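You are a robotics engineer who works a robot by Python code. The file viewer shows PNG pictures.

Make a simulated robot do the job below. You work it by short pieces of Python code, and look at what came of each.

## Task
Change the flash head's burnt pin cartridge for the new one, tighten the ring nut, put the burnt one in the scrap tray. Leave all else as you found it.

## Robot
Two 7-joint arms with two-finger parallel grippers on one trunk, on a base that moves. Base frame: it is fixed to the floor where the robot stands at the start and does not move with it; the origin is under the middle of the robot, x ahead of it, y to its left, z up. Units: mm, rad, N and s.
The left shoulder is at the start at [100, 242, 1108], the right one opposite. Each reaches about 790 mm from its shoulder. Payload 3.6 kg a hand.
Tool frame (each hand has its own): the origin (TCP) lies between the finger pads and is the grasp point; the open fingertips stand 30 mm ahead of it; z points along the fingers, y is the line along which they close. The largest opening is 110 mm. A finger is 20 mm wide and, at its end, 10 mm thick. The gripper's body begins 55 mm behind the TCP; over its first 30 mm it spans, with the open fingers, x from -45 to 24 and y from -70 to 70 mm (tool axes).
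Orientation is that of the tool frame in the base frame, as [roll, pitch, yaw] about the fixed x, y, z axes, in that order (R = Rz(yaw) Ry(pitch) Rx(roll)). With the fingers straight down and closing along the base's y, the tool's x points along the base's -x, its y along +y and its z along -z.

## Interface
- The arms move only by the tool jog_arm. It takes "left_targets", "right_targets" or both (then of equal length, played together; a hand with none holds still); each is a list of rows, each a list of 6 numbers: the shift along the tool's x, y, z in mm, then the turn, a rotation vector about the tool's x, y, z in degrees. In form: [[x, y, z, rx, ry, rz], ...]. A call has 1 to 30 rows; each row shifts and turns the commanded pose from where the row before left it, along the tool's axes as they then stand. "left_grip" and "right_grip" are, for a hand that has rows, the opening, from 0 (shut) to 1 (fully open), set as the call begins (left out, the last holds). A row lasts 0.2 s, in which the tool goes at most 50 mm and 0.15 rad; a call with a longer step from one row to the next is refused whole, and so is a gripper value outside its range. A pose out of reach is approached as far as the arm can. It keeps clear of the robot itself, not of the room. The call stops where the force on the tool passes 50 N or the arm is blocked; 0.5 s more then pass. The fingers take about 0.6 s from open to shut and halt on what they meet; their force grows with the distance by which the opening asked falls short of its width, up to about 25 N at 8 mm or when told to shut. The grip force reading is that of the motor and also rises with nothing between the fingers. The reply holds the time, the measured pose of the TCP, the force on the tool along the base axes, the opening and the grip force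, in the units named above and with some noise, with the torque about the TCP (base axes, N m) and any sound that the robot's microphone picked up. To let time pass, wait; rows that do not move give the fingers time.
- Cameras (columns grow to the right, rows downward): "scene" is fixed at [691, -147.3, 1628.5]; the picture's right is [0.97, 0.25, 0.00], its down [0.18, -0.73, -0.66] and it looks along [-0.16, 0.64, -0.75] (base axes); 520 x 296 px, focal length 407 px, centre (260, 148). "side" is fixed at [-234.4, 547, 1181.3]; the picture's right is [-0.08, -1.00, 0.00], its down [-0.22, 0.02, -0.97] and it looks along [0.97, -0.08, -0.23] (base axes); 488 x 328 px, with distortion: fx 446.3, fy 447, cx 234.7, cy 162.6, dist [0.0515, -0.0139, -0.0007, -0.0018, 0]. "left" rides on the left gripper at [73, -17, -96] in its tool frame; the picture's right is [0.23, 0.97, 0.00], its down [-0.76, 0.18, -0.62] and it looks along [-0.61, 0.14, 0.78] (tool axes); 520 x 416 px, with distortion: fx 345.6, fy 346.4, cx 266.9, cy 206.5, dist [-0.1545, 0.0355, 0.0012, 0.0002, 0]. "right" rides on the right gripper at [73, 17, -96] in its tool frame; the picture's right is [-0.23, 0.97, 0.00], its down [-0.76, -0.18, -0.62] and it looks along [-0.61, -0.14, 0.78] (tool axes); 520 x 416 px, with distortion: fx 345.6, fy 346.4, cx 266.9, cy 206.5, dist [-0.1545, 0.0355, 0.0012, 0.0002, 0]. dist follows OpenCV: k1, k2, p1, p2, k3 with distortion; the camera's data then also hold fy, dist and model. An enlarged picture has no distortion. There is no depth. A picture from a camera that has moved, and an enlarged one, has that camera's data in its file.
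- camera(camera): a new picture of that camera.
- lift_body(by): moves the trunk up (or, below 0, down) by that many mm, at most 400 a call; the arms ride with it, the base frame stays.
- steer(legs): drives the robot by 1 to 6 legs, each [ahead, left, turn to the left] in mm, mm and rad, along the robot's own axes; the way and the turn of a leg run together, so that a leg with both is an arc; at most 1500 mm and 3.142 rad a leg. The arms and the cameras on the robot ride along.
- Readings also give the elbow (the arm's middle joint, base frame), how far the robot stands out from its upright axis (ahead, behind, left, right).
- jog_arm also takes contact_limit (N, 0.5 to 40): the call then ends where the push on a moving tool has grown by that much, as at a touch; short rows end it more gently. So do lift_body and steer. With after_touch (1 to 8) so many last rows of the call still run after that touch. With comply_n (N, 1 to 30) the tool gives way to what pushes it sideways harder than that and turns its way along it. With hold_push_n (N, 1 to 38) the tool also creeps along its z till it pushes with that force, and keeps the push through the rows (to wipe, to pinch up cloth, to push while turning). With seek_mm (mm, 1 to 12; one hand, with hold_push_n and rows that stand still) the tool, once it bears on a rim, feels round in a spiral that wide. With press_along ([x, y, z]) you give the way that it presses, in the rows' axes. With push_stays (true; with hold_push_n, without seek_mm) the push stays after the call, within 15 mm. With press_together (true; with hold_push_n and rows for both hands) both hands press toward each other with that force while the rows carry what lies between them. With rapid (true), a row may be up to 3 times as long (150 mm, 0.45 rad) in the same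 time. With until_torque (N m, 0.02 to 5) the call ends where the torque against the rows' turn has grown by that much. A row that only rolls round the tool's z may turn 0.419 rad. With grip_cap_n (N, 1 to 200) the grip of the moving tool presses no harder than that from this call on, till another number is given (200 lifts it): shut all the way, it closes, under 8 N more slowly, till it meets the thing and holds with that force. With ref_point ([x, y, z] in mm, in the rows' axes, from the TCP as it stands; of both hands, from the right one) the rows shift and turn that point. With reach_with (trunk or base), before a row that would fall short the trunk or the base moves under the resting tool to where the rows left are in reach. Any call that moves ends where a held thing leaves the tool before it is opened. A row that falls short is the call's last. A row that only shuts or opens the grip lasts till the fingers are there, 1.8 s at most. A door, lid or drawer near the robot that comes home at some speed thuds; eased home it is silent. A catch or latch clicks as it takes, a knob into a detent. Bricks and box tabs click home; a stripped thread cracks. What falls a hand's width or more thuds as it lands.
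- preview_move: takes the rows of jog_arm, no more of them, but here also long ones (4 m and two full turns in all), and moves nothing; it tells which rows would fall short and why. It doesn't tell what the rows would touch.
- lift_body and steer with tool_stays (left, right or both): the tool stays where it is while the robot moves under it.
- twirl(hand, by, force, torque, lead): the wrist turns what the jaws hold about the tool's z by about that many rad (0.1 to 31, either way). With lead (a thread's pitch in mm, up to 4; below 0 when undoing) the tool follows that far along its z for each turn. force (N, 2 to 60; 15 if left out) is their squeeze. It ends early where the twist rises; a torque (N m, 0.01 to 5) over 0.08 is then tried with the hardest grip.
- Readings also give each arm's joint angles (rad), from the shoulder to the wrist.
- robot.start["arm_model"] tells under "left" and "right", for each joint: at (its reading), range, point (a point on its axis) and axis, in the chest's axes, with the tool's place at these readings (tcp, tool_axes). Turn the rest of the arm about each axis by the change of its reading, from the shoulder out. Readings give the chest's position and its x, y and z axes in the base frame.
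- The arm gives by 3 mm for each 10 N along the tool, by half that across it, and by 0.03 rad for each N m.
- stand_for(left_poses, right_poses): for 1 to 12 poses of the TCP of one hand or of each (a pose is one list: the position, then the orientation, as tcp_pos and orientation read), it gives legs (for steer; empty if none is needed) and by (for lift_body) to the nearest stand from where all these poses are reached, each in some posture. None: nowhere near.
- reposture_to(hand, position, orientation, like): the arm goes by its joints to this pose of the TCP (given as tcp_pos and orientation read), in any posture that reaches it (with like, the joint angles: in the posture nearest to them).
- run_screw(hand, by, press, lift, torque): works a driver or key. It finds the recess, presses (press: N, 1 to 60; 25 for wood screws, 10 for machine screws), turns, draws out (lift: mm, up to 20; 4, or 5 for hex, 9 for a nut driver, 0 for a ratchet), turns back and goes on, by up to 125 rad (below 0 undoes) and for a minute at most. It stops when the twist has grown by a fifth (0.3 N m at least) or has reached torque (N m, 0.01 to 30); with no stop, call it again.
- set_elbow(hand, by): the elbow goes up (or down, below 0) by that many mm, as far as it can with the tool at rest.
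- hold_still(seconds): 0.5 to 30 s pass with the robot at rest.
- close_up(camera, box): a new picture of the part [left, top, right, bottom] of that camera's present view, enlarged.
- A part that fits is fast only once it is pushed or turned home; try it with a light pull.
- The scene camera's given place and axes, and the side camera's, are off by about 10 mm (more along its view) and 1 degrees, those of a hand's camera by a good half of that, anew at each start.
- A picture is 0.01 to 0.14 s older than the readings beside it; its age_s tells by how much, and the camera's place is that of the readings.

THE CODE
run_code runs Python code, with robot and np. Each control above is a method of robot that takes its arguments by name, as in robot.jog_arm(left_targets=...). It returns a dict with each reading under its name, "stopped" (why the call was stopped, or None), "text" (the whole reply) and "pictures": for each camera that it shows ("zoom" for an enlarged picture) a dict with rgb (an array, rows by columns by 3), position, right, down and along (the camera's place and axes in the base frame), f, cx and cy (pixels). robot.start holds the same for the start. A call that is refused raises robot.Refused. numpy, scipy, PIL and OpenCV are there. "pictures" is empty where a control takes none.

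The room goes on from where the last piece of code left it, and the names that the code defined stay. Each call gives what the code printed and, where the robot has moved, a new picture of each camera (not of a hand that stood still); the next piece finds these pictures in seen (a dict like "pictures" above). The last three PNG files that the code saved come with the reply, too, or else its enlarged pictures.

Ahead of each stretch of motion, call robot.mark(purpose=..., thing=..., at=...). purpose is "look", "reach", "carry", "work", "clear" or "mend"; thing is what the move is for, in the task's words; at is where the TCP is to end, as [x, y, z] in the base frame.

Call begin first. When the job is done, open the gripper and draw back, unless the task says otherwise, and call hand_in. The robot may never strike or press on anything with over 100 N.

Request:
begin()

```text
The code runs in /workdir/runs/start0.
t: 0.0
left_tcp_pos: [212.2, 580.5, 1122.2]
left_orientation: [3.141, -0.001, -3.142]
left_wrist_force: [1.2, 0.7, 0.0]
left_ft_torque: [-0.03, 0.0, 0.03]
left_width: 110.1
left_grasp_force: 0.1
left_joint angles: [2.248, 0.236, 1.124, 1.836, 0.291, 2.175, 0.161]
left_elbow: [363.7, 339.6, 1248.9]
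right_tcp_pos: [443.6, 70.5, 1087.1]
right_orientation: [-3.141, 0.0, -3.141]
right_wrist_force: [0.5, -0.4, -0.2]
right_ft_torque: [0.0, 0.06, 0.0]
right_width: 110.2
right_grasp_force: 0.0
right_joint angles: [2.285, -0.007, -1.611, 1.412, -1.723, 1.962, -2.363]
right_elbow: [372.2, -207.2, 1253.7]
trunk travel left (down, up): [-225.0, 538.0]
robot x, y, heading: [0.2, 4.8, -0.003]
stands out: [504.0, 270.0, 650.0, 295.0]
chest position: [80.4, 1.2, 1111.6]
chest axes: [[0.9747, 0.0, -0.2234], [0.0, 1.0, -0.0002], [0.2234, 0.0002, 0.9747]]
at 0 s; pictures: scene, right, left, side
```

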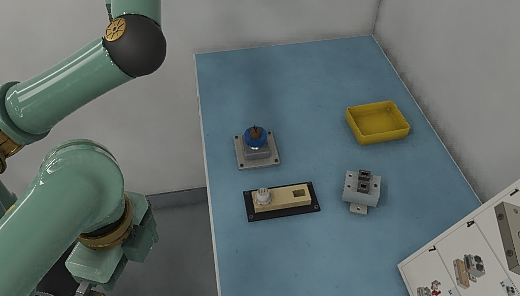

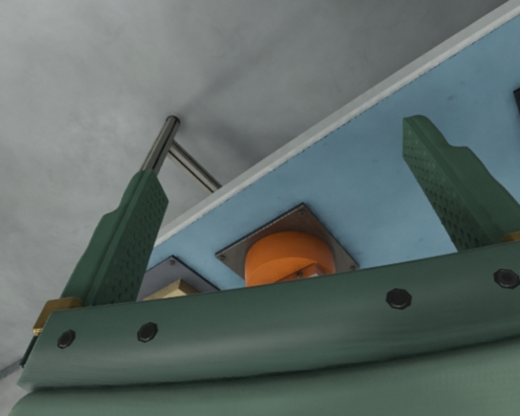

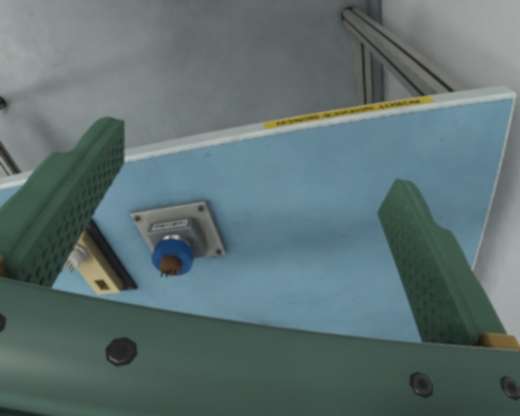

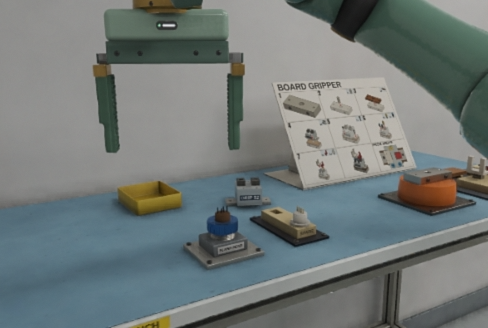

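```python
from PIL import Image
import cv2
def save(p,name):
    Image.fromarray(np.asarray(p['rgb']).astype(np.uint8)).save(name)
S=robot.start
print(S.keys())
for k,p in S['pictures'].items():
    print(k,{a:(b if a!='rgb' else b.shape) for a,b in p.items()})
print(S['arm_model'])
z1=robot.close_up(camera='side',box=[170,190,280,275]); save(z1['pictures']['zoom'],'a.png')
z2=robot.close_up(camera='side',box=[240,170,340,250]); save(z2['pictures']['zoom'],'b.png')
z3=robot.close_up(camera='scene',box=[220,110,340,230]); save(z3['pictures']['zoom'],'c.png')
print(z3['text'])
print({a:(b if a!='rgb' else b.shape) for a,b in z3['pictures']['zoom'].items()})
```

```text
dict_keys(['stopped', 'text', 't', 'left_tcp_pos', 'left_orientation', 'left_wrist_force', 'left_ft_torque', 'left_width', 'left_grasp_force', 'left_joint angles', 'left_elbow', 'right_tcp_pos', 'right_orientation', 'right_wrist_force', 'right_ft_torque', 'right_width', 'right_grasp_force', 'right_joint angles', 'right_elbow', 'trunk travel left (down, up)', 'robot x, y, heading', 'stands out', 'chest position', 'chest axes', 'pictures', 'arm_model'])
scene {'position': array([ 691. , -147.3, 1628.5]), 'right': array([0.969 , 0.2471, 0.    ]), 'down': array([ 0.185 , -0.7256, -0.6628]), 'along': array([-0.1638,  0.6422, -0.7488]), 'f': 406.6, 'cx': 260.0, 'cy': 148.0, 'age_s': 0.053, 'rgb': (296, 520, 3)}
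right {'position': array([ 371.2,   87. , 1183.6]), 'right': array([ 0.2253,  0.9744, -0.0016]), 'down': array([ 0.7624, -0.1752,  0.623 ]), 'along': array([ 0.6068, -0.1415, -0.7822]), 'f': 345.6, 'cx': 266.9, 'cy': 206.5, 'fy': 346.4, 'dist': array([-0.1545,  0.0355,  0.0012,  0.0002,  0.    ]), 'model': 'radial', 'age_s': 0.021, 'rgb': (416, 520, 3)}
left {'position': array([ 138.9,  563. , 1218.8]), 'right': array([-0.2274,  0.9738, -0.0012]), 'down': array([0.7619, 0.1787, 0.6225]), 'along': array([ 0.6065,  0.1406, -0.7825]), 'f': 345.6, 'cx': 266.9, 'cy': 206.5, 'fy': 346.4, 'dist': array([-0.1545,  0.0355,  0.0012,  0.0002,  0.    ]), 'model': 'radial', 'age_s': 0.035, 'rgb': (416, 520, 3)}
side {'position': array([-234.4,  547. , 1181.3]), 'right': array([-0.0775, -0.997 ,  0.    ]), 'down': array([-0.2249,  0.0175, -0.9742]), 'along': array([ 0.9713, -0.0755, -0.2256]), 'f': 446.3, 'cx': 234.7, 'cy': 162.6, 'fy': 447.0, 'dist': array([ 0.0515, -0.0139, -0.0007, -0.0018,  0.    ]), 'model': 'radial', 'age_s': 0.101, 'rgb': (328, 488, 3)}
{'left': {'at': [2.24764, 0.23614, 1.12312, 1.83591, 0.29147, 2.17451, 0.16109], 'range': [[-1.15192, 2.96706], [-0.40143, 2.56563], [-2.56563, 2.56563], [0.03491, 2.51327], [-2.86234, 2.86234], [-2.86234, 2.86234], [-3.00197, 3.00197]], 'point': [[19.3, 173.4, 0.2], [19.3, 241.5, 0.2], [90.2, 263.3, 57.3], [243.0, 340.0, 196.3], [203.9, 425.5, 218.6], [82.7, 579.2, 226.1], [95.0, 579.2, 172.5]], 'axis': [[0.0, -1.0, -0.0002], [-0.6268, -0.0002, 0.7792], [-0.7576, -0.2338, -0.6095], [-0.4861, -0.421, 0.7658], [0.6189, -0.7846, -0.0384], [-0.2472, -0.8548, 0.4563], [-0.2234, -0.0003, 0.9747]], 'slides': [False, False, False, False, False, False, False], 'tcp': [125.2, 579.2, 40.9], 'tool_axes': [[-0.9747, 0.0001, -0.2234], [0.0,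 1.0, 0.0003], [0.2234, 0.0003, -0.9747]]}, 'right': {'at': [2.28516, -0.00785, -1.61024, 1.41284, -1.72264, 1.96227, -2.36387], 'range': [[-1.15192, 2.96706], [-0.40143, 2.56563], [-2.56563, 2.56563], [0.03491, 2.51327], [-2.86234, 2.86234], [-2.86234, 2.86234], [-3.00197, 3.00197]], 'point': [[19.3, -173.9, 0.1], [19.3, -242.0, 0.1], [90.0, -241.2, 61.5], [255.5, -210.4, 203.6], [289.9, -123.7, 229.0], [317.1, 69.7, 242.5], [329.4, 69.8, 188.9]], 'axis': [[0.0, -1.0, -0.0002], [0.6555, 0.0002, -0.7552], [0.7551, 0.0077, 0.6555], [-0.6553, 0.0393, 0.7544], [0.1385, 0.988, 0.0689], [-0.4805, 0.6171, -0.6232], [0.2235, 0.0002, -0.9747]], 'slides': [False, False, False, False, False, False, False], 'tcp': [359.5, 69.8, 57.3], 'tool_axes': [[-0.9747, -0.0001, -0.2235], [-0.0001, 1.0, 0.0002], [0.2235, 0.0002, -0.9747]]}}
2.47 times; it has an f, cx and cy of its own
{'position': array([ 691. , -147.3, 1628.5]), 'right': array([0.969 , 0.2471, 0.    ]), 'down': array([ 0.185 , -0.7256, -0.6628]), 'along': array([-0.1638,  0.6422, -0.7488]), 'f': 1003.0, 'cx': 210.7, 'cy': 93.7, 'age_s': 0.053, 'rgb': (296, 520, 3)}
at 0 s; pictures: a.png, b.png, c.png
```

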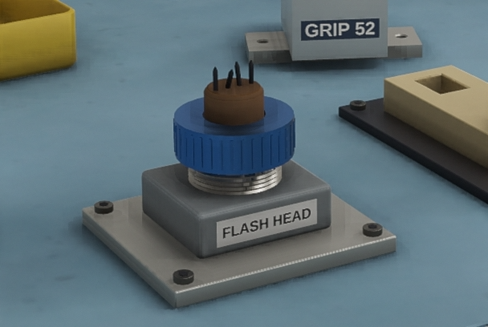

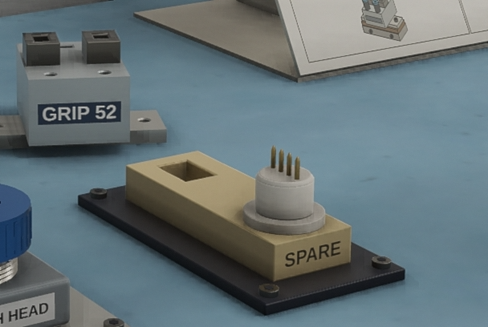

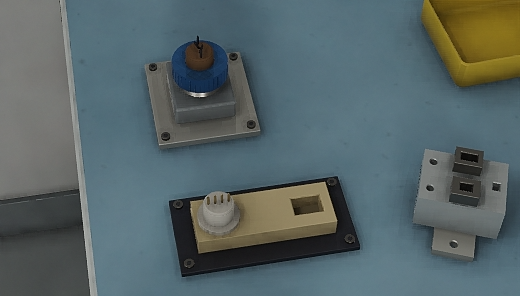

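```python
Z={}
def zoom(cam,box,name,scale=2):
    z=robot.close_up(camera=cam,box=box)['pictures']['zoom']; Z[name]=z
    im=Image.fromarray(np.asarray(z['rgb']).astype(np.uint8))
    im=im.resize((im.width*scale,im.height*scale),Image.BICUBIC); im.save(name+'.png')
    return z
zoom('side',[185,200,265,254],'s1')
zoom('scene',[215,120,302,170],'c1')
zoom('left',[128,200,232,283],'l1')
```

```text
at 0 s; pictures: s1.png, c1.png, l1.png
```

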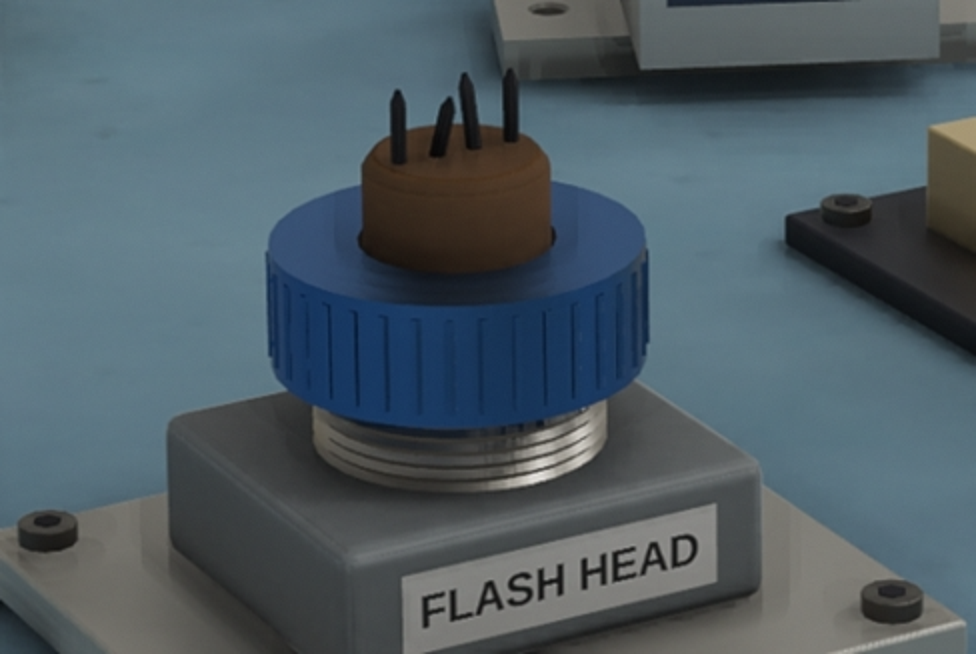

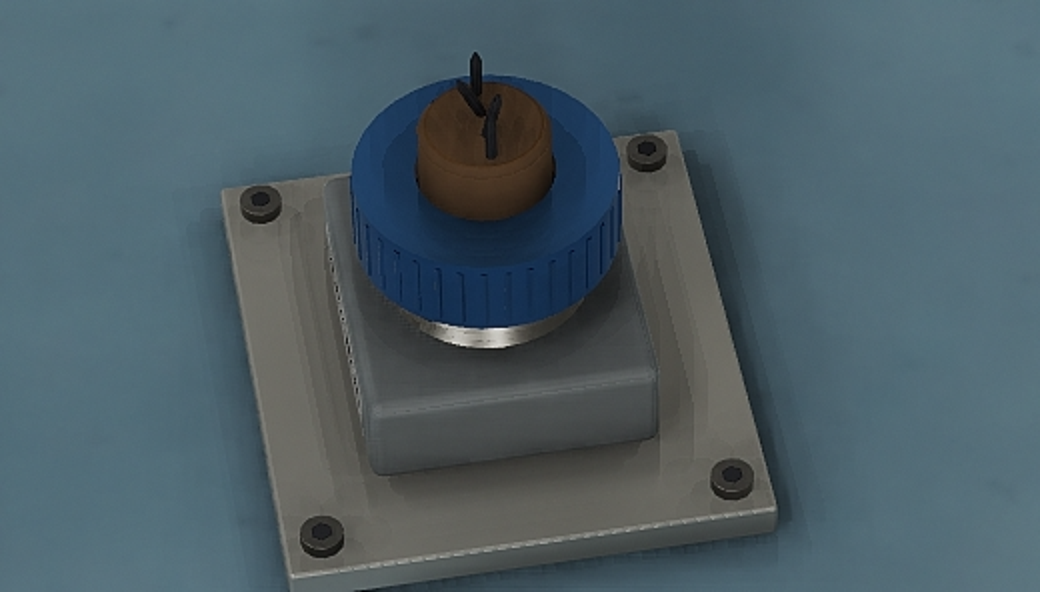

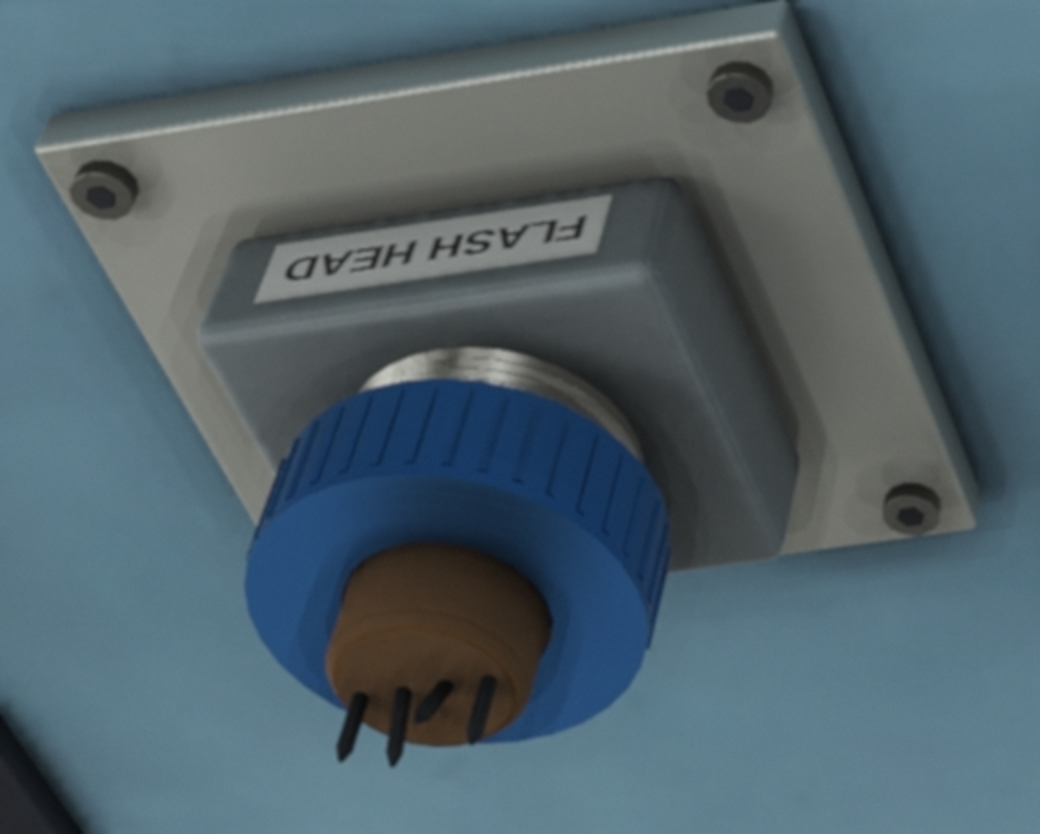

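```python
zoom('side',[250,195,330,249],'s2')
zoom('scene',[238,175,325,225],'c2')
zoom('side',[265,70,425,190],'s3')
```

```text
at 0 s; pictures: s2.png, c2.png, s3.png
```

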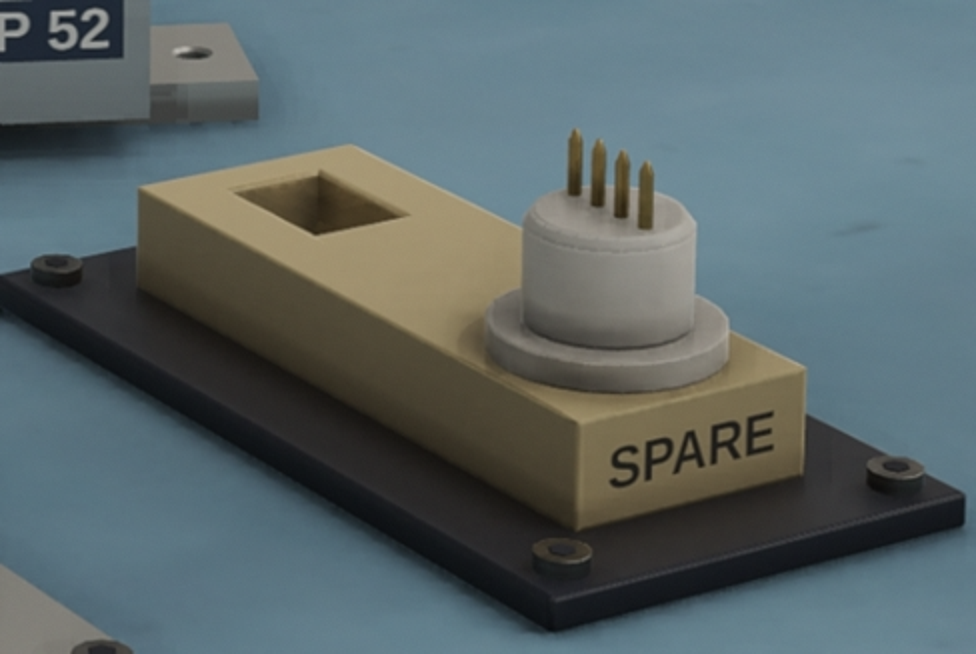

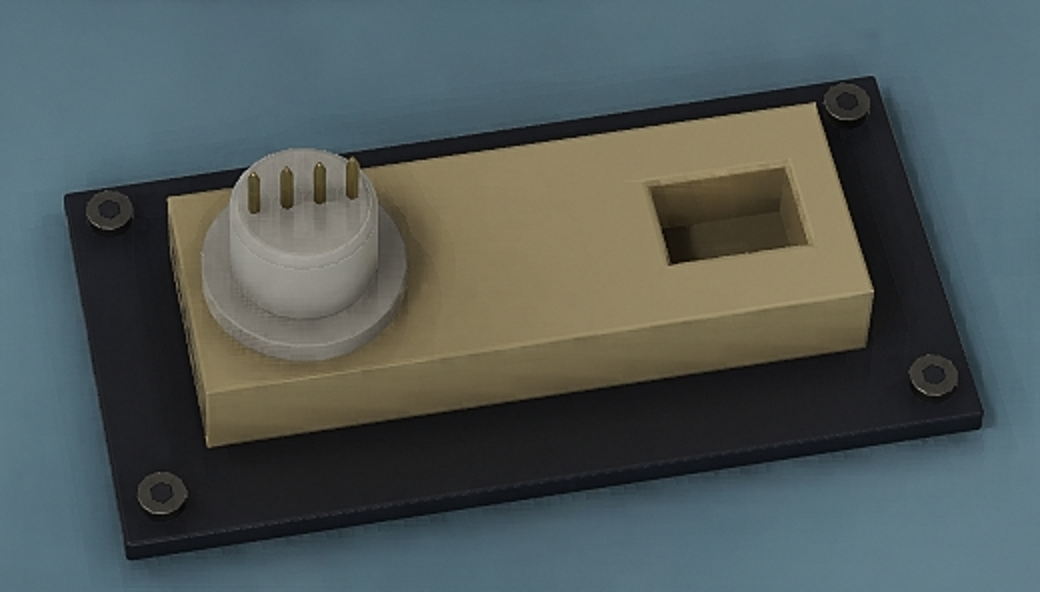

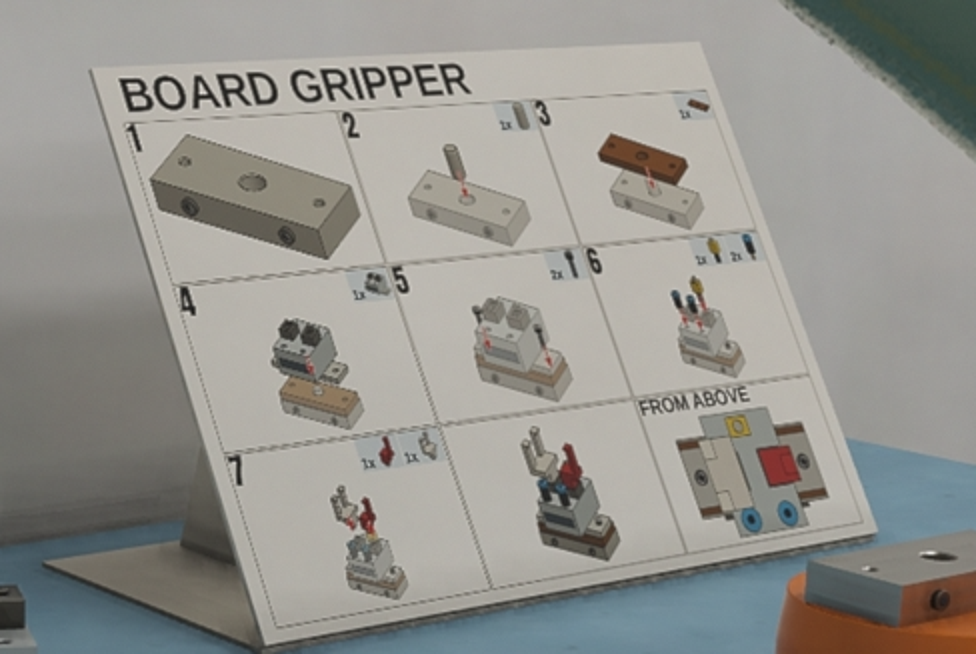

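```python
from scipy.spatial.transform import Rotation as Rot
from scipy.optimize import least_squares
Z['a']=z1['pictures']['zoom'];Z['b']=z2['pictures']['zoom'];Z['c']=z3['pictures']['zoom']
for k,z in Z.items(): print(k,{a:(b if a!='rgb' else b.shape) for a,b in z.items() if a in('f','cx','cy','fy','rgb')})
def ray(z,u,v,scale=1):
    u=(u+0.5)/scale-0.5; v=(v+0.5)/scale-0.5
    x=(u-z['cx'])/z['f']; y=(v-z['cy'])/z.get('fy',z['f'])
    if 'dist' in z:
        K=np.array([[z['f'],0,z['cx']],[0,z['fy'],z['cy']],[0,0,1]])
        x,y=cv2.undistortPoints(np.array([[[u,v]]],float),K,np.array(z['dist']))[0,0]
    d=x*z['right']+y*z['down']+z['along']
    return np.array(z['position'],float),d/np.linalg.norm(d)
def tri(rays):
    A=np.zeros((3,3));b=np.zeros(3)
    for o,d in rays:
        M=np.eye(3)-np.outer(d,d);A+=M;b+=M@o
    p=np.linalg.solve(A,b)
    return p,[round(float(np.linalg.norm(np.cross(p-o,d))),1) for o,d in rays]
OBS={
'hA':[('c1',260,200,2),('a',183,273,1),('l1',739,99,2)],
'hB':[('c1',646,149,2),('s1',47,522,2),('l1',911,515,2)],
'hC':[('c1',732,474,2)],
'hD':[('c1',321,531,2),('s1',892,592,2),('l1',101,196,2)],
'kA':[('c2',109,209,2),('s2',562,549,2)],
'kB':[('c2',847,101,2),('s2',57,264,2)],
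'kD':[('c2',162,493,2),('s2',896,467,2)],
'pin1':[('c1',476,52,2),('s1',398,89,2),('l1',474,744,2)],
'pin4':[('s1',511,68,2),('l1',342,762,2)],
'np1':[('c2',254,171,2),('s2',647,160,2)],
'np4':[('c2',353,156,2),('s2',575,128,2)],
'pk1':[('c2',646,184,2),('s2',316,236,2)],
'pk2':[('c2',789,163,2),('s2',232,191,2)],
'pk3':[('c2',810,244,2),('s2',322,171,2)],
'pk4':[('c2',668,266,2),('s2',411,215,2)],
}
for k,o in OBS.items():
    if len(o)>1:
        p,e=tri([ray(Z[n],u,v,s) for n,u,v,s in o]);print(k,p.round(1),e)
zoom('left',[50,205,150,300],'l2')
zoom('scene',[335,92,422,150],'c3')
zoom('side',[110,172,190,226],'s4')
```

```text
s1 {'f': 2715.1, 'cx': 302.6, 'cy': -226.8, 'rgb': (327, 488, 3)}
c1 {'f': 2407.2, 'cx': 268.9, 'cy': 165.8, 'rgb': (296, 520, 3)}
l1 {'f': 1654.2, 'cx': 687.4, 'cy': 36.0, 'rgb': (417, 520, 3)}
s2 {'f': 2715.1, 'cx': -92.2, 'cy': -196.6, 'rgb': (327, 488, 3)}
c2 {'f': 2407.2, 'cx': 132.7, 'cy': -159.8, 'rgb': (296, 520, 3)}
s3 {'f': 1223.0, 'cx': -56.6, 'cy': 252.5, 'rgb': (327, 488, 3)}
a {'f': 1728.5, 'cx': 281.3, 'cy': -106.0, 'rgb': (327, 488, 3)}
b {'f': 1832.6, 'cx': 17.1, 'cy': -30.4, 'rgb': (327, 488, 3)}
c {'f': 1003.0, 'cx': 210.7, 'cy': 93.7, 'rgb': (296, 520, 3)}
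hA [451.2 539.  853.8] [1.5, 3.8, 4.0]
hB [530.1 575.  853.3] [1.5, 3.8, 3.9]
hD [490.3 451.3 854.5] [1.5, 3.4, 3.7]
kA [526.3 374.2 855.7] [0.1, 0.1]
kB [661.3 435.6 854.8] [0.8, 0.8]
kD [553.3 314.8 856. ] [0.3, 0.3]
pin1 [506. 522. 929.] [1.5, 2.9, 2.7]
pin4 [507.1 505.2 932.1] [2.2, 2.2]
np1 [560.5 355.1 905.8] [0.2, 0.2]
np4 [577.3 362.9 905.7] [0.3, 0.3]
pk1 [627.9 395.3 870.4] [0.3, 0.3]
pk2 [653.5 406.3 870.3] [1.0, 1.0]
pk3 [660.9 388.9 870.7] [0.5, 0.5]
pk4 [635.8 377.5 870.8] [0.1, 0.1]
at 0 s; pictures: l2.png, c3.png, s4.png
```

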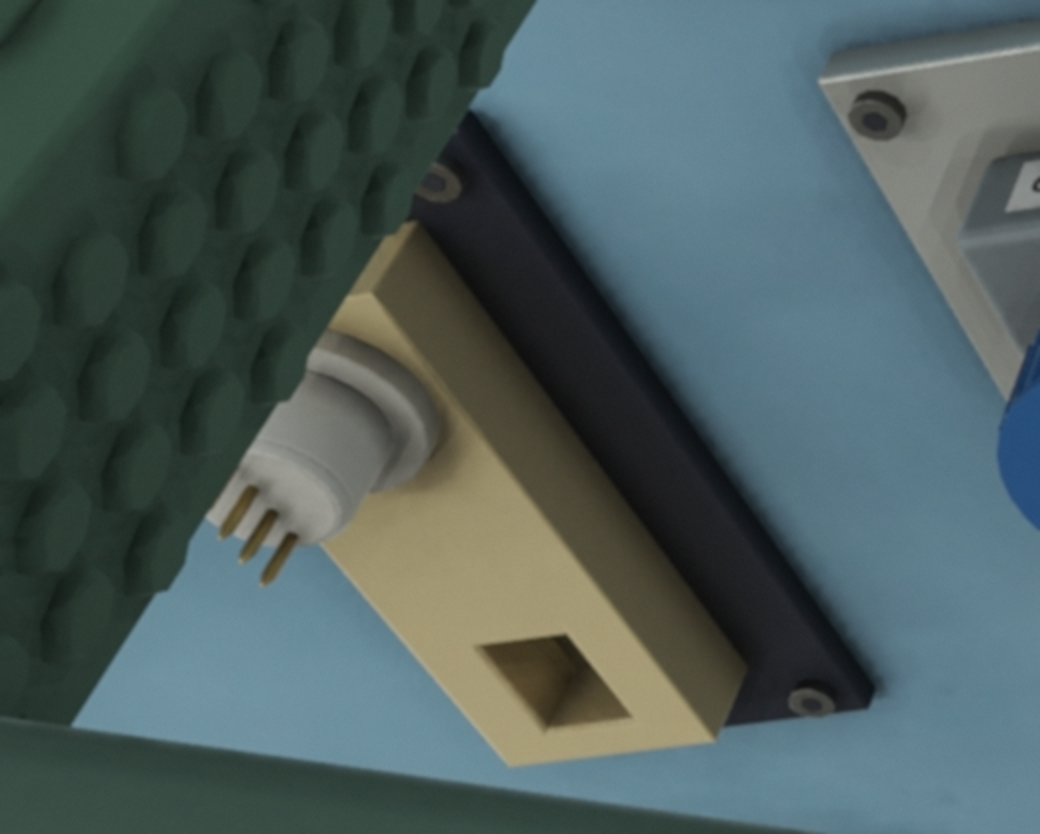

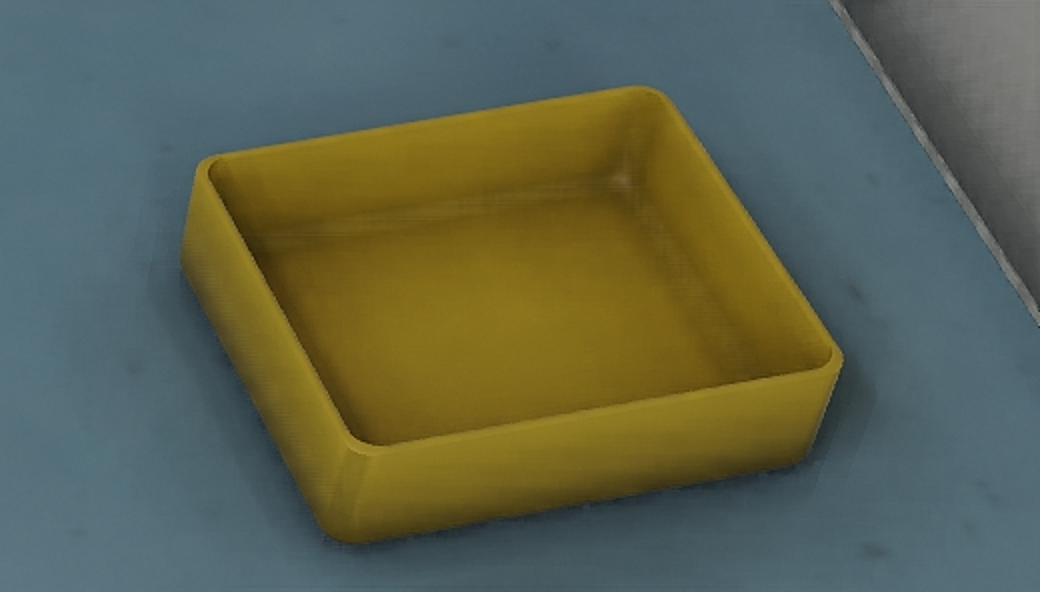

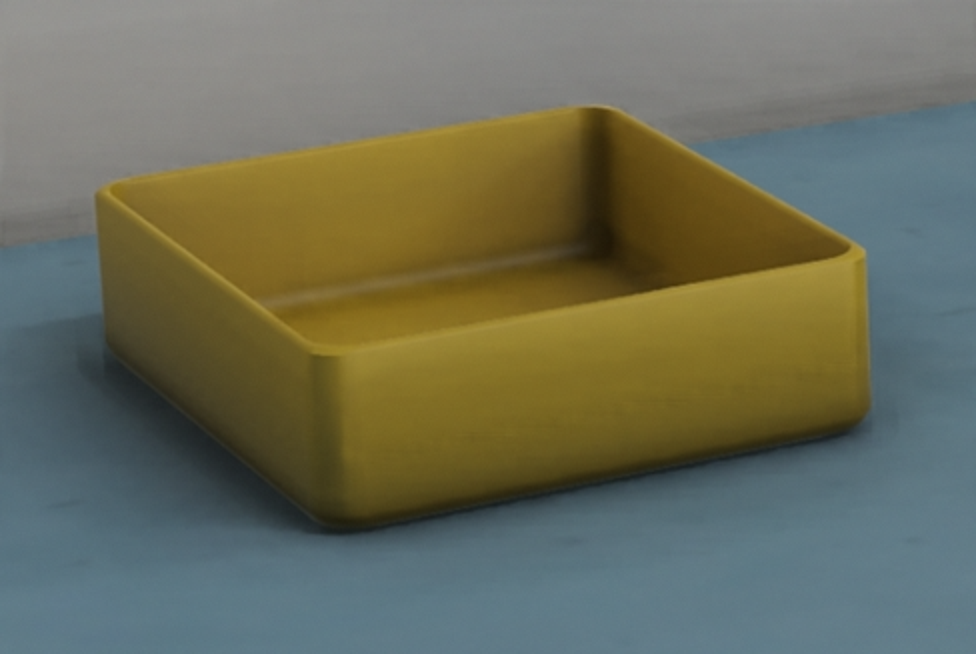

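```python
zoom('side',[85,50,255,164],'s5')
zoom('left',[0,100,200,260],'l3')
zoom('left',[340,165,520,360],'l4')
```

```text
at 0 s; pictures: s5.png, l3.png, l4.png
```

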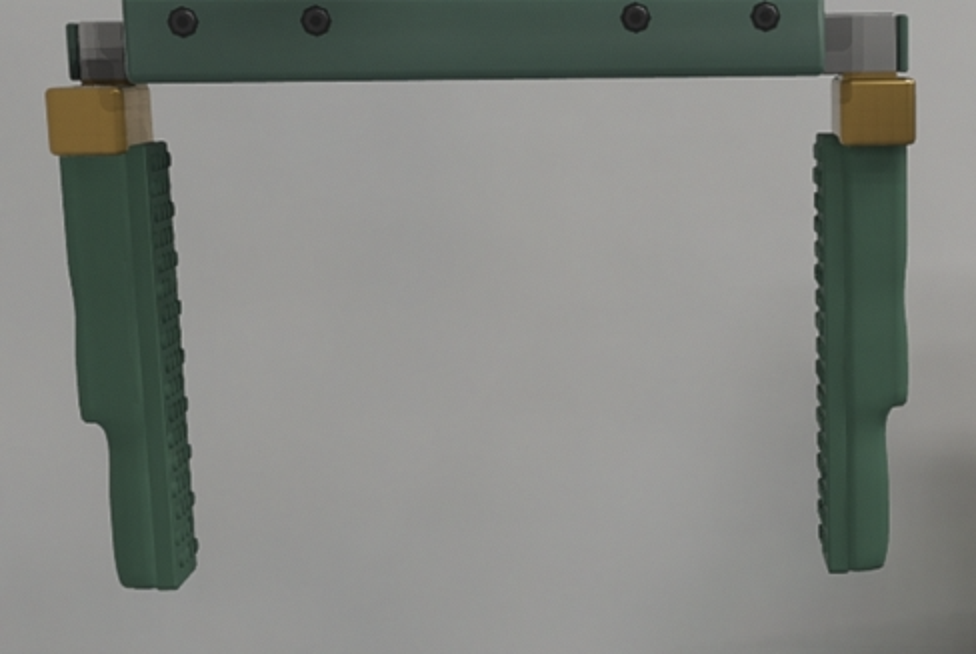

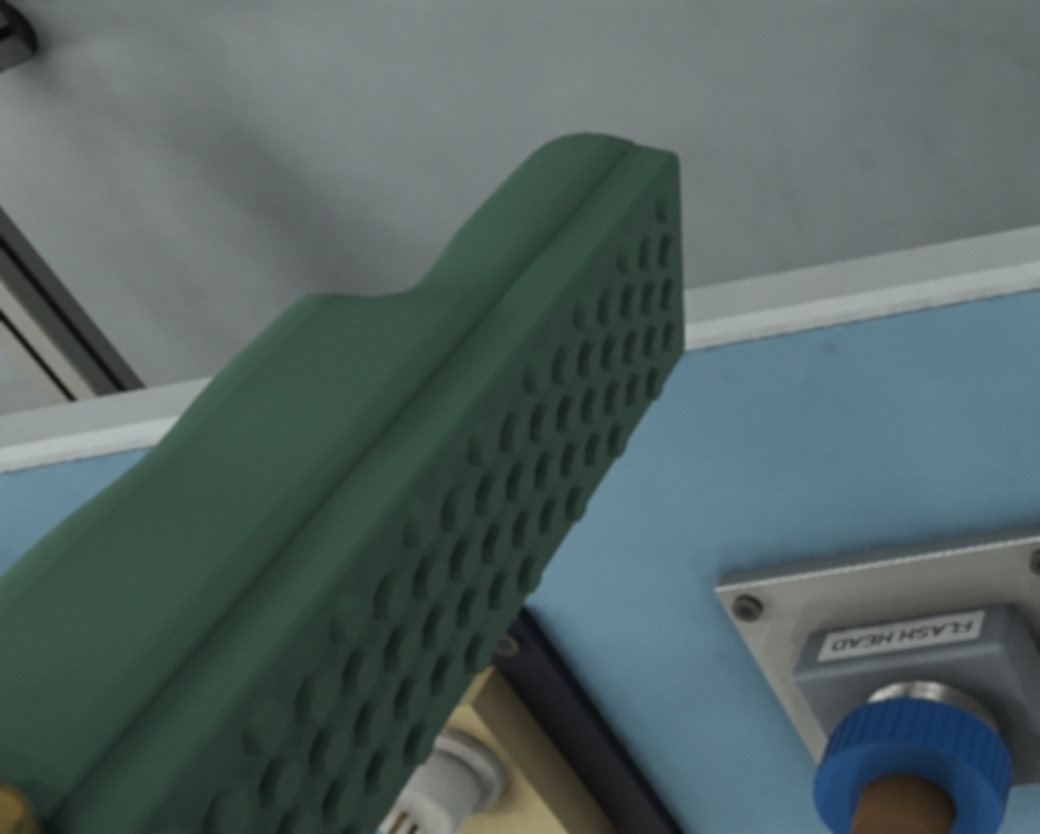

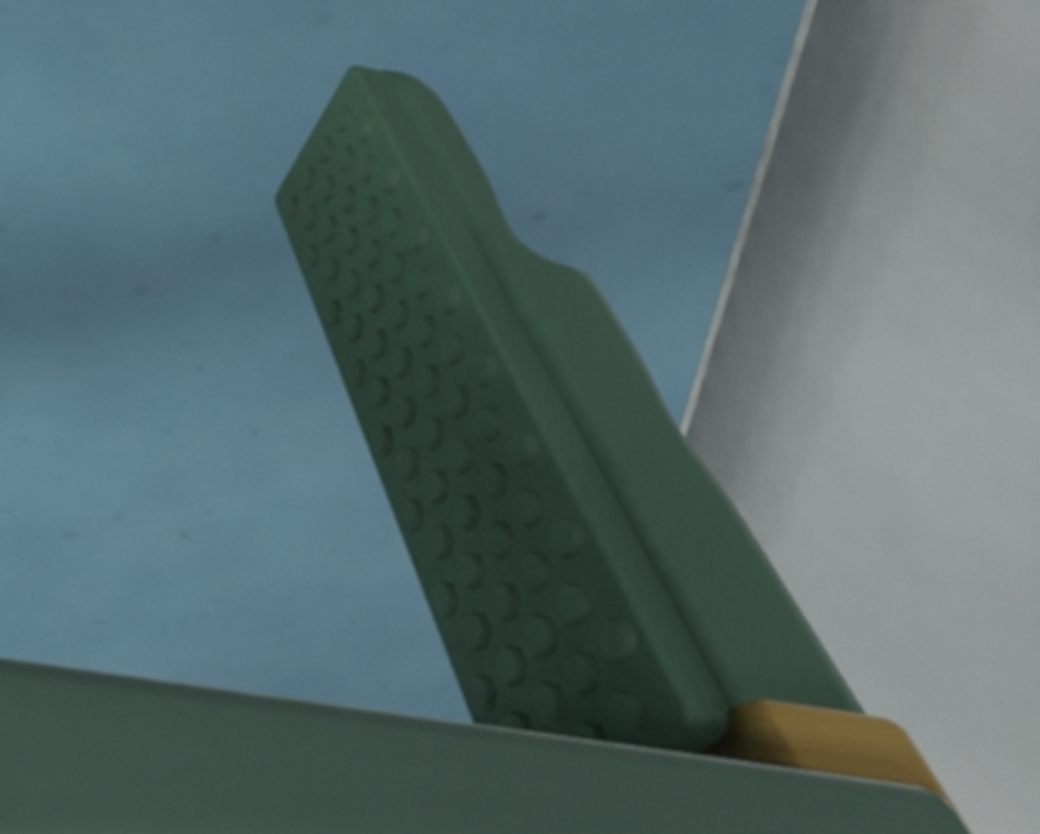

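```python
def Rof(o): return Rot.from_euler('xyz',o).as_matrix()
CAM={k:('side' if k[0]=='s' or k in 'ab' else 'scene' if k[0]=='c' else 'left') for k in Z}
def camR(z): 
    R=np.array([z['right'],z['down'],z['along']]).T
    U,_,V=np.linalg.svd(R); return U@V
def proj(z,P,off=np.zeros(6),scale=2):
    R=camR(z); o=np.array(z['position'])+R@off[:3]; R=R@Rot.from_rotvec(off[3:]).as_matrix()
    q=(np.atleast_2d(P)-o)@R
    x=q[:,0]/q[:,2];y=q[:,1]/q[:,2]
    if 'dist' in z:
        k1,k2,p1,p2,k3=z['dist'];r2=x*x+y*y;c=1+k1*r2+k2*r2*r2
        x,y=x*c+2*p1*x*y+p2*(r2+2*x*x),y*c+p1*(r2+2*y*y)+2*p2*x*y
    u=x*z['f']+z['cx'];v=y*z.get('fy',z['f'])+z['cy']
    return np.stack([(u+.5)*scale-.5,(v+.5)*scale-.5],1)
def cray(z,u,v,off,scale=2):
    o,d=ray(z,u,v,scale);R=camR(z)
    return o+R@off[:3], R@Rot.from_rotvec(off[3:]).as_matrix()@R.T@d
def onz(z,u,v,h,off,scale=2):
    o,d=cray(z,u,v,off,scale);return o+d*(h-o[2])/d[2]
OBS['hD'].append(('l2',877,119,2));OBS['kA'].append(('l2',436,183,2));OBS['kB'].append(('l2',811,702,2))
OBS['pk1'].append(('l2',567,633,2));OBS['pk2'].append(('l2',631,717,2));OBS['pk3'].append(('l2',546,731,2));OBS['pk4'].append(('l2',475,646,2))
OBS['np4'].append(('l2',263,584,2))
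OBS['kC']=[('c2',933,374,2)]
OBS['t1']=[('c3',202,162,2),('s4',322,353,2)];OBS['t2']=[('c3',655,88,2),('s4',101,188,2)]
OBS['t3']=[('c3',841,360,2),('s4',600,105,2)];OBS['t4']=[('c3',360,451,2),('s4',862,250,2)]
T0=np.array(S['left_tcp_pos']);R0=Rof(S['left_orientation'])
FING=[('l3',678,154,(1,-1)),('l3',685,350,(-1,-1)),('l4',354,66,(1,1)),('l4',275,199,(-1,1)),('s5',177,589,(1,1)),('s5',196,569,(-1,1)),('s5',830,573,(1,-1))]
names=list(OBS)
P0={}
for k in names:
    o=OBS[k]
    P0[k]=tri([ray(Z[n],u,v,s) for n,u,v,s in o])[0] if len(o)>1 else onz(Z[o[0][0]],o[0][1],o[0][2],855,np.zeros(6))
cams=['scene','side','left']
def unpack(x):
    off={c:x[6*i:6*i+6] for i,c in enumerate(cams)}
    return off,x[18:21],{k:x[21+3*i:24+3*i] for i,k in enumerate(names)}
def res(x):
    off,fg,P=unpack(x);r=[]
    for c in cams:
        s=(3.5,.006) if c=='left' else (7,.012)
        r+=list(off[c][:3]/s[0])+list(off[c][3:]/s[1])
    for k in names:
        for n,u,v,s in OBS[k]:
            r+=list((proj(Z[n],P[k],off[CAM[n]],s)[0]-[u,v])/(6 if k[0]=='t' else 1.5))
    for n,u,v,(a,b) in FING:
        p=T0+R0@np.array([a*fg[0],b*fg[1],fg[2]])
        r+=list((proj(Z[n],p,off[CAM[n]])[0]-[u,v])/3)
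    r+=[(fg[0]-9.5)/1,(fg[1]-55.3)/.5,(fg[2]-30)/.5]
    for g in(['hA','hB','hC','hD'],['kA','kB','kC','kD'],['pk1','pk2','pk3','pk4']):
        m=np.mean([P[k][2] for k in g]);r+=[(P[k][2]-m)/.1 for k in g]
    return np.array(r)
x0=np.concatenate([np.zeros(18),[9.5,55,30]]+[P0[k] for k in names])
sol=least_squares(res,x0,x_scale='jac');OFF,fg,P=unpack(sol.x)
print(sol.cost,fg);
for c in cams: print(c,OFF[c][:3].round(1),np.degrees(OFF[c][3:]).round(2))
for k in names: print(k,P[k].round(1))
C=np.linalg.inv(sol.jac.T@sol.jac);print('sd',np.sqrt(np.diag(C))[21:24])
H=np.mean([P[k] for k in['hA','hB','hC','hD']],0);print('head',H)
for a,b in[('hA','hB'),('hD','hC'),('hD','hA'),('kA','kB'),('kD','kC'),('pk1','pk2'),('pk4','pk1'),('np1','np4')]:
    d=P[b]-P[a];print(a,b,np.linalg.norm(d).round(1),np.degrees(np.arctan2(d[1],d[0])).round(2))
TR=np.mean([P[k] for k in['t1','t2','t3','t4']],0);print('tray',TR)
```

```text
27.149104632147658 [ 9.72934038 56.59823119 29.78917455]
scene [ 2.7  5.1 19.5] [ 0.69 -0.65 -0.02]
side [-4.9 -0.  -8.9] [-0.15 -0.12  0.58]
left [ 3.1 -5.7  3.5] [-0.49 -0.11 -0.42]
hA [442.7 544.5 856.5]
hB [520.2 580.2 856.5]
hC [559.9 493.6 856.5]
hD [482.2 457.8 856.6]
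kA [516.7 383.2 854.8]
kB [649.5 444.  854.8]
kD [543.6 323.9 854.7]
pin1 [497.3 527.4 930.6]
pin4 [505.5 510.6 930.4]
np1 [551.1 363.3 904.5]
np4 [567.6 371.1 904.5]
pk1 [617.  403.9 869.9]
pk2 [641.9 414.5 869.9]
pk3 [649.7 397.6 869.9]
pk4 [625.  386.3 870. ]
kC [676.4 385.  854.8]
t1 [704.8 697.3 880.6]
t2 [817.3 755.8 880.6]
t3 [866.  661.5 881.6]
t4 [754.  602.2 881.5]
sd [1.63413049 1.11778677 1.84953021]
head [501.2482233  519.04457614 856.53884545]
hA hB 85.3 24.72
hD hC 85.5 24.75
hD hA 95.3 114.5
kA kB 146.1 24.59
kD kC 146.1 24.69
pk1 pk2 27.1 23.23
pk4 pk1 19.3 114.48
np1 np4 18.2 25.06
tray [785.51769004 679.17931047 881.08572259]
at 0 s; pictures: none, as the robot has not moved
```

```python
def sil(n,u,v,c,s=2):
    # distance of ray from the vertical axis through c, and the height of closest approach
    o,d=cray(Z[n],u,v,OFF[CAM[n]],s)
    t=((c[:2]-o[:2])@d[:2])/(d[:2]@d[:2]);p=o+t*d
    return round(float(d[0]*(p-c)[1]-d[1]*(p-c)[0])/np.linalg.norm(d[:2]),1),round(float(p[2]),1)
def front(n,u,v,c,r,s=2):
    o,d=cray(Z[n],u,v,OFF[CAM[n]],s)
    a=d[:2]@d[:2];b=2*(o[:2]-c[:2])@d[:2];cc=(o[:2]-c[:2])@(o[:2]-c[:2])-r*r
    t=(-b-np.sqrt(b*b-4*a*cc))/(2*a);return round(float((o+t*d)[2]),1)
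print('nut',sil('s1',267,255,H),sil('s1',649,252,H),sil('c1',351,180,H),sil('c1',622,172,H))
print('body',sil('s1',361,190,H),sil('s1',551,190,H),'neck',sil('s1',312,430,H),sil('s1',608,425,H))
print('nut top',front('s1',458,305,H,27),'bot',front('s1',458,427,H,27),'neck bot',front('s1',458,491,H,21),'body top',front('s1',456,180,H,12.5),front('s1',456,272,H,13.5))
N=(P['np1']+P['np4'])/2
print(N,'body',sil('s2',523,260,N),sil('s2',696,260,N),'flange',sil('s2',485,325,N),sil('s2',729,325,N))
print('fl bot',front('s2',607,392,N,19),'fl top',front('s2',607,366,N,19),'body bot',front('s2',608,348,N,13.5),'top',front('s2',609,238,N,12.5))
print('table',tri([cray(Z['c2'],128,559,OFF['scene']),cray(Z['s2'],963,528,OFF['side'])]))
print('plate',tri([cray(Z['c2'],126,544,OFF['scene']),cray(Z['s2'],965,496,OFF['side'])]))
print('housing',tri([cray(Z['c1'],372,410,OFF['scene']),cray(Z['s1'],757,466,OFF['side'])]))
print('tray bottom',tri([cray(Z['c3'],345,541,OFF['scene']),cray(Z['s4'],868,418,OFF['side'])]))
def Rdown(yaw):  # yaw 0: tool x along -base x
    return Rot.from_euler('z',yaw,degrees=True).as_matrix()@np.diag([-1.,1,-1])
def rows_between(p0,Ra,p1,Rb,n):
    rv=Rot.from_matrix(Ra.T@Rb).as_rotvec()/n;rows=[];R=Ra.copy()
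    for i in range(n):
        rows.append(list(R.T@(np.array(p1)-p0)/n)+list(np.degrees(rv)));R=R@Rot.from_rotvec(rv).as_matrix()
    return [[float(a) for a in r] for r in rows]
for nm,p,y in [('head',[501,519,925],24.7),('head',[501,519,925],-65),('head',[501,519,925],114),('tray',[775,674,915],24.7),('tray',[760,667,915],24.7),('spare',[559,367,910],24.7),('spare',[559,367,910],-65),('spare',[559,367,910],114)]:
    print(nm,y,robot.preview_move(left_targets=rows_between(T0,R0,p,Rdown(y),10))['text'])
```

```text
nut (np.float64(27.5), 904.6) (np.float64(-27.9), 903.8) (np.float64(27.5), 905.1) (np.float64(-27.8), 905.7)
body (np.float64(13.7), 913.9) (np.float64(-13.8), 913.3) neck (np.float64(21.6), 877.2) (np.float64(-21.7), 877.0)
nut top 906.3 bot 888.0 neck bot 875.8 body top 919.6 906.1
[559.34058611 367.20790042 904.49870246] body (np.float64(13.3), 884.6) (np.float64(-13.8), 885.8) flange (np.float64(19.1), 873.5) (np.float64(-19.2), 875.3)
fl bot 870.3 fl top 874.6 body bot 875.5 top 893.3
table (array([539.57422283, 314.06488261, 845.7009884 ]), [0.0, 0.0])
plate (array([539.44146657, 313.92738795, 851.08734879]), [0.1, 0.1])
housing (array([488.12164706, 476.85822501, 874.57214072]), [0.1, 0.1])
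tray bottom (array([755.89845793, 602.84788978, 847.79185439]), [0.4, 0.4])
head 24.7 every row is in reach
head -65 every row is in reach
head 114 every row is in reach
tray 24.7 left hand would fall short: row 7, 8, 9, 10 (row 7: the arm is stretched; short by 61.0 mm and 0.035 rad; no clear posture reaches the last pose from here; it does with the base 212.0 mm ahead and 212.0 to the left; with reach_with the robot looks for a place from which the rows are in reach)
tray 24.7 left hand would fall short: row 7, 8, 9, 10 (row 7: the arm is stretched; short by 47.0 mm and 0.035 rad; no clear posture reaches the last pose from here; it does with the base 141.0 mm ahead and 141.0 to the left and the trunk moved by -150.0; with reach_with the robot looks for a place from which the rows are in reach)
spare 24.7 left hand would fall short: row 7 (row 7: the arm would meet the other arm; short by 9.0 mm and 0.0 rad; another posture of the arm reaches the last pose; with reach_with the robot looks for a place from which the rows are in reach)
spare -65 every row is in reach
spare 114 left hand would fall short: row 7, 8, 9, 10 (row 7: the arm would meet the other arm; short by 43.0 mm and 0.192 rad; another posture of the arm reaches the last pose; with reach_with the robot looks for a place from which the rows are in reach)
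at 0 s; pictures: scene, side
```

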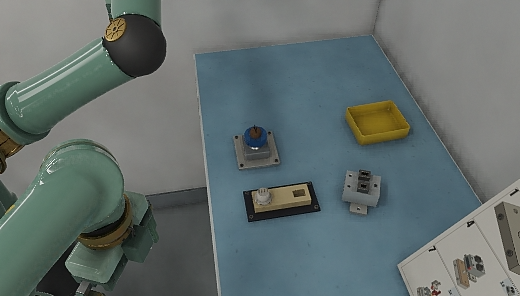

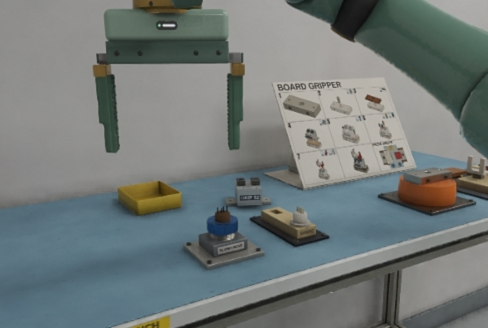

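```python
TH=np.radians(24.7);U=np.array([np.cos(TH),np.sin(TH),0]);V=np.array([-np.sin(TH),np.cos(TH),0])
def uv(p): d=np.array(p)-H;return np.array([d@U,d@V,p[2]]).round(0)
def B(u,v,z): p=H+u*U+v*V;p[2]=z;return p
sp=S['pictures']
for n,c,pts in[('scene','scene',[(194,54,846),(218,295,846),(374,35,846),(482,203,846),(398,265,846),(362,190,870)]),('left','left',[(515,96,846),(130,163,846),(383,30,0),(383,90,0),(347,14,0),(2,103,0)]),('right','right',[(174,120,0),(400,75,846),(303,203,852)])]:
    for u,v,h in pts: print(n,u,v,uv(onz(sp[n],u,v,h,OFF.get(c,np.zeros(6)),1)))
print('robot',uv([0,0,0]),'L',uv(T0),'R',uv(S['right_tcp_pos']),'spare',uv(N),'tray',uv(TR))
def pose(p,yaw): return [float(a) for a in p]+[float(a) for a in Rot.from_matrix(Rdown(yaw)).as_euler('xyz')]
print(robot.stand_for(left_poses=[pose(B(0,0,930),24.7),pose(B(310,25,900),24.7),pose(B(310,25,980),24.7),pose(B(-11,-162,905),-65)],right_poses=[pose(B(0,0,920),60),pose(B(0,0,990),60)]))
print(robot.stand_for(right_poses=[pose(B(0,0,930),114.7),pose(B(310,25,900),50),pose(B(310,25,980),50),pose(B(-11,-162,905),24.7)],left_poses=[pose(B(0,0,920),24),pose(B(0,0,990),24)]))
for k in['left','right','side']:
    Image.fromarray(sp[k]['rgb']).resize((1040,int(1040*sp[k]['rgb'].shape[0]/sp[k]['rgb'].shape[1])),Image.BICUBIC).save(k+'0.png')
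```

```text
scene 194 54 [-127.  448.  846.]
scene 218 295 [-133. -352.  846.]
scene 374 35 [480. 446. 846.]
scene 482 203 [ 474. -246.  846.]
scene 398 265 [ 230. -354.  846.]
scene 362 190 [ 211. -180.  870.]
left 515 96 [-130.  451.  846.]
left 130 163 [-125.  -23.  846.]
left 383 30 [-18. 521.  -0.]
left 383 90 [194. 516.  -0.]
left 347 14 [-88. 405.   0.]
left 2 103 [ -76. -942.    0.]
right 174 120 [ -90. -939.    0.]
right 400 75 [-137. -296.  846.]
right 303 203 [ -67. -462.  852.]
robot [-672. -262.    0.] L [-237.  177. 1122.] R [-240. -383. 1087.] spare [ -11. -162.  904.] tray [325.  27. 881.]
{'stopped': None, 'text': 'legs: [[225.0, 375.0, 0.0]]\nby: 100.0', 'legs': [[225.0, 375.0, 0.0]], 'by': 100.0, 'pictures': {}}
{'stopped': None, 'text': 'legs: [[375.0, 225.0, 0.0], [0.0, 0.0, 1.571]]\nby: 200.0', 'legs': [[375.0, 225.0, 0.0], [0.0, 0.0, 1.571]], 'by': 200.0, 'pictures': {}}
at 0 s; pictures: scene, side, left0.png, right0.png, side0.png
```

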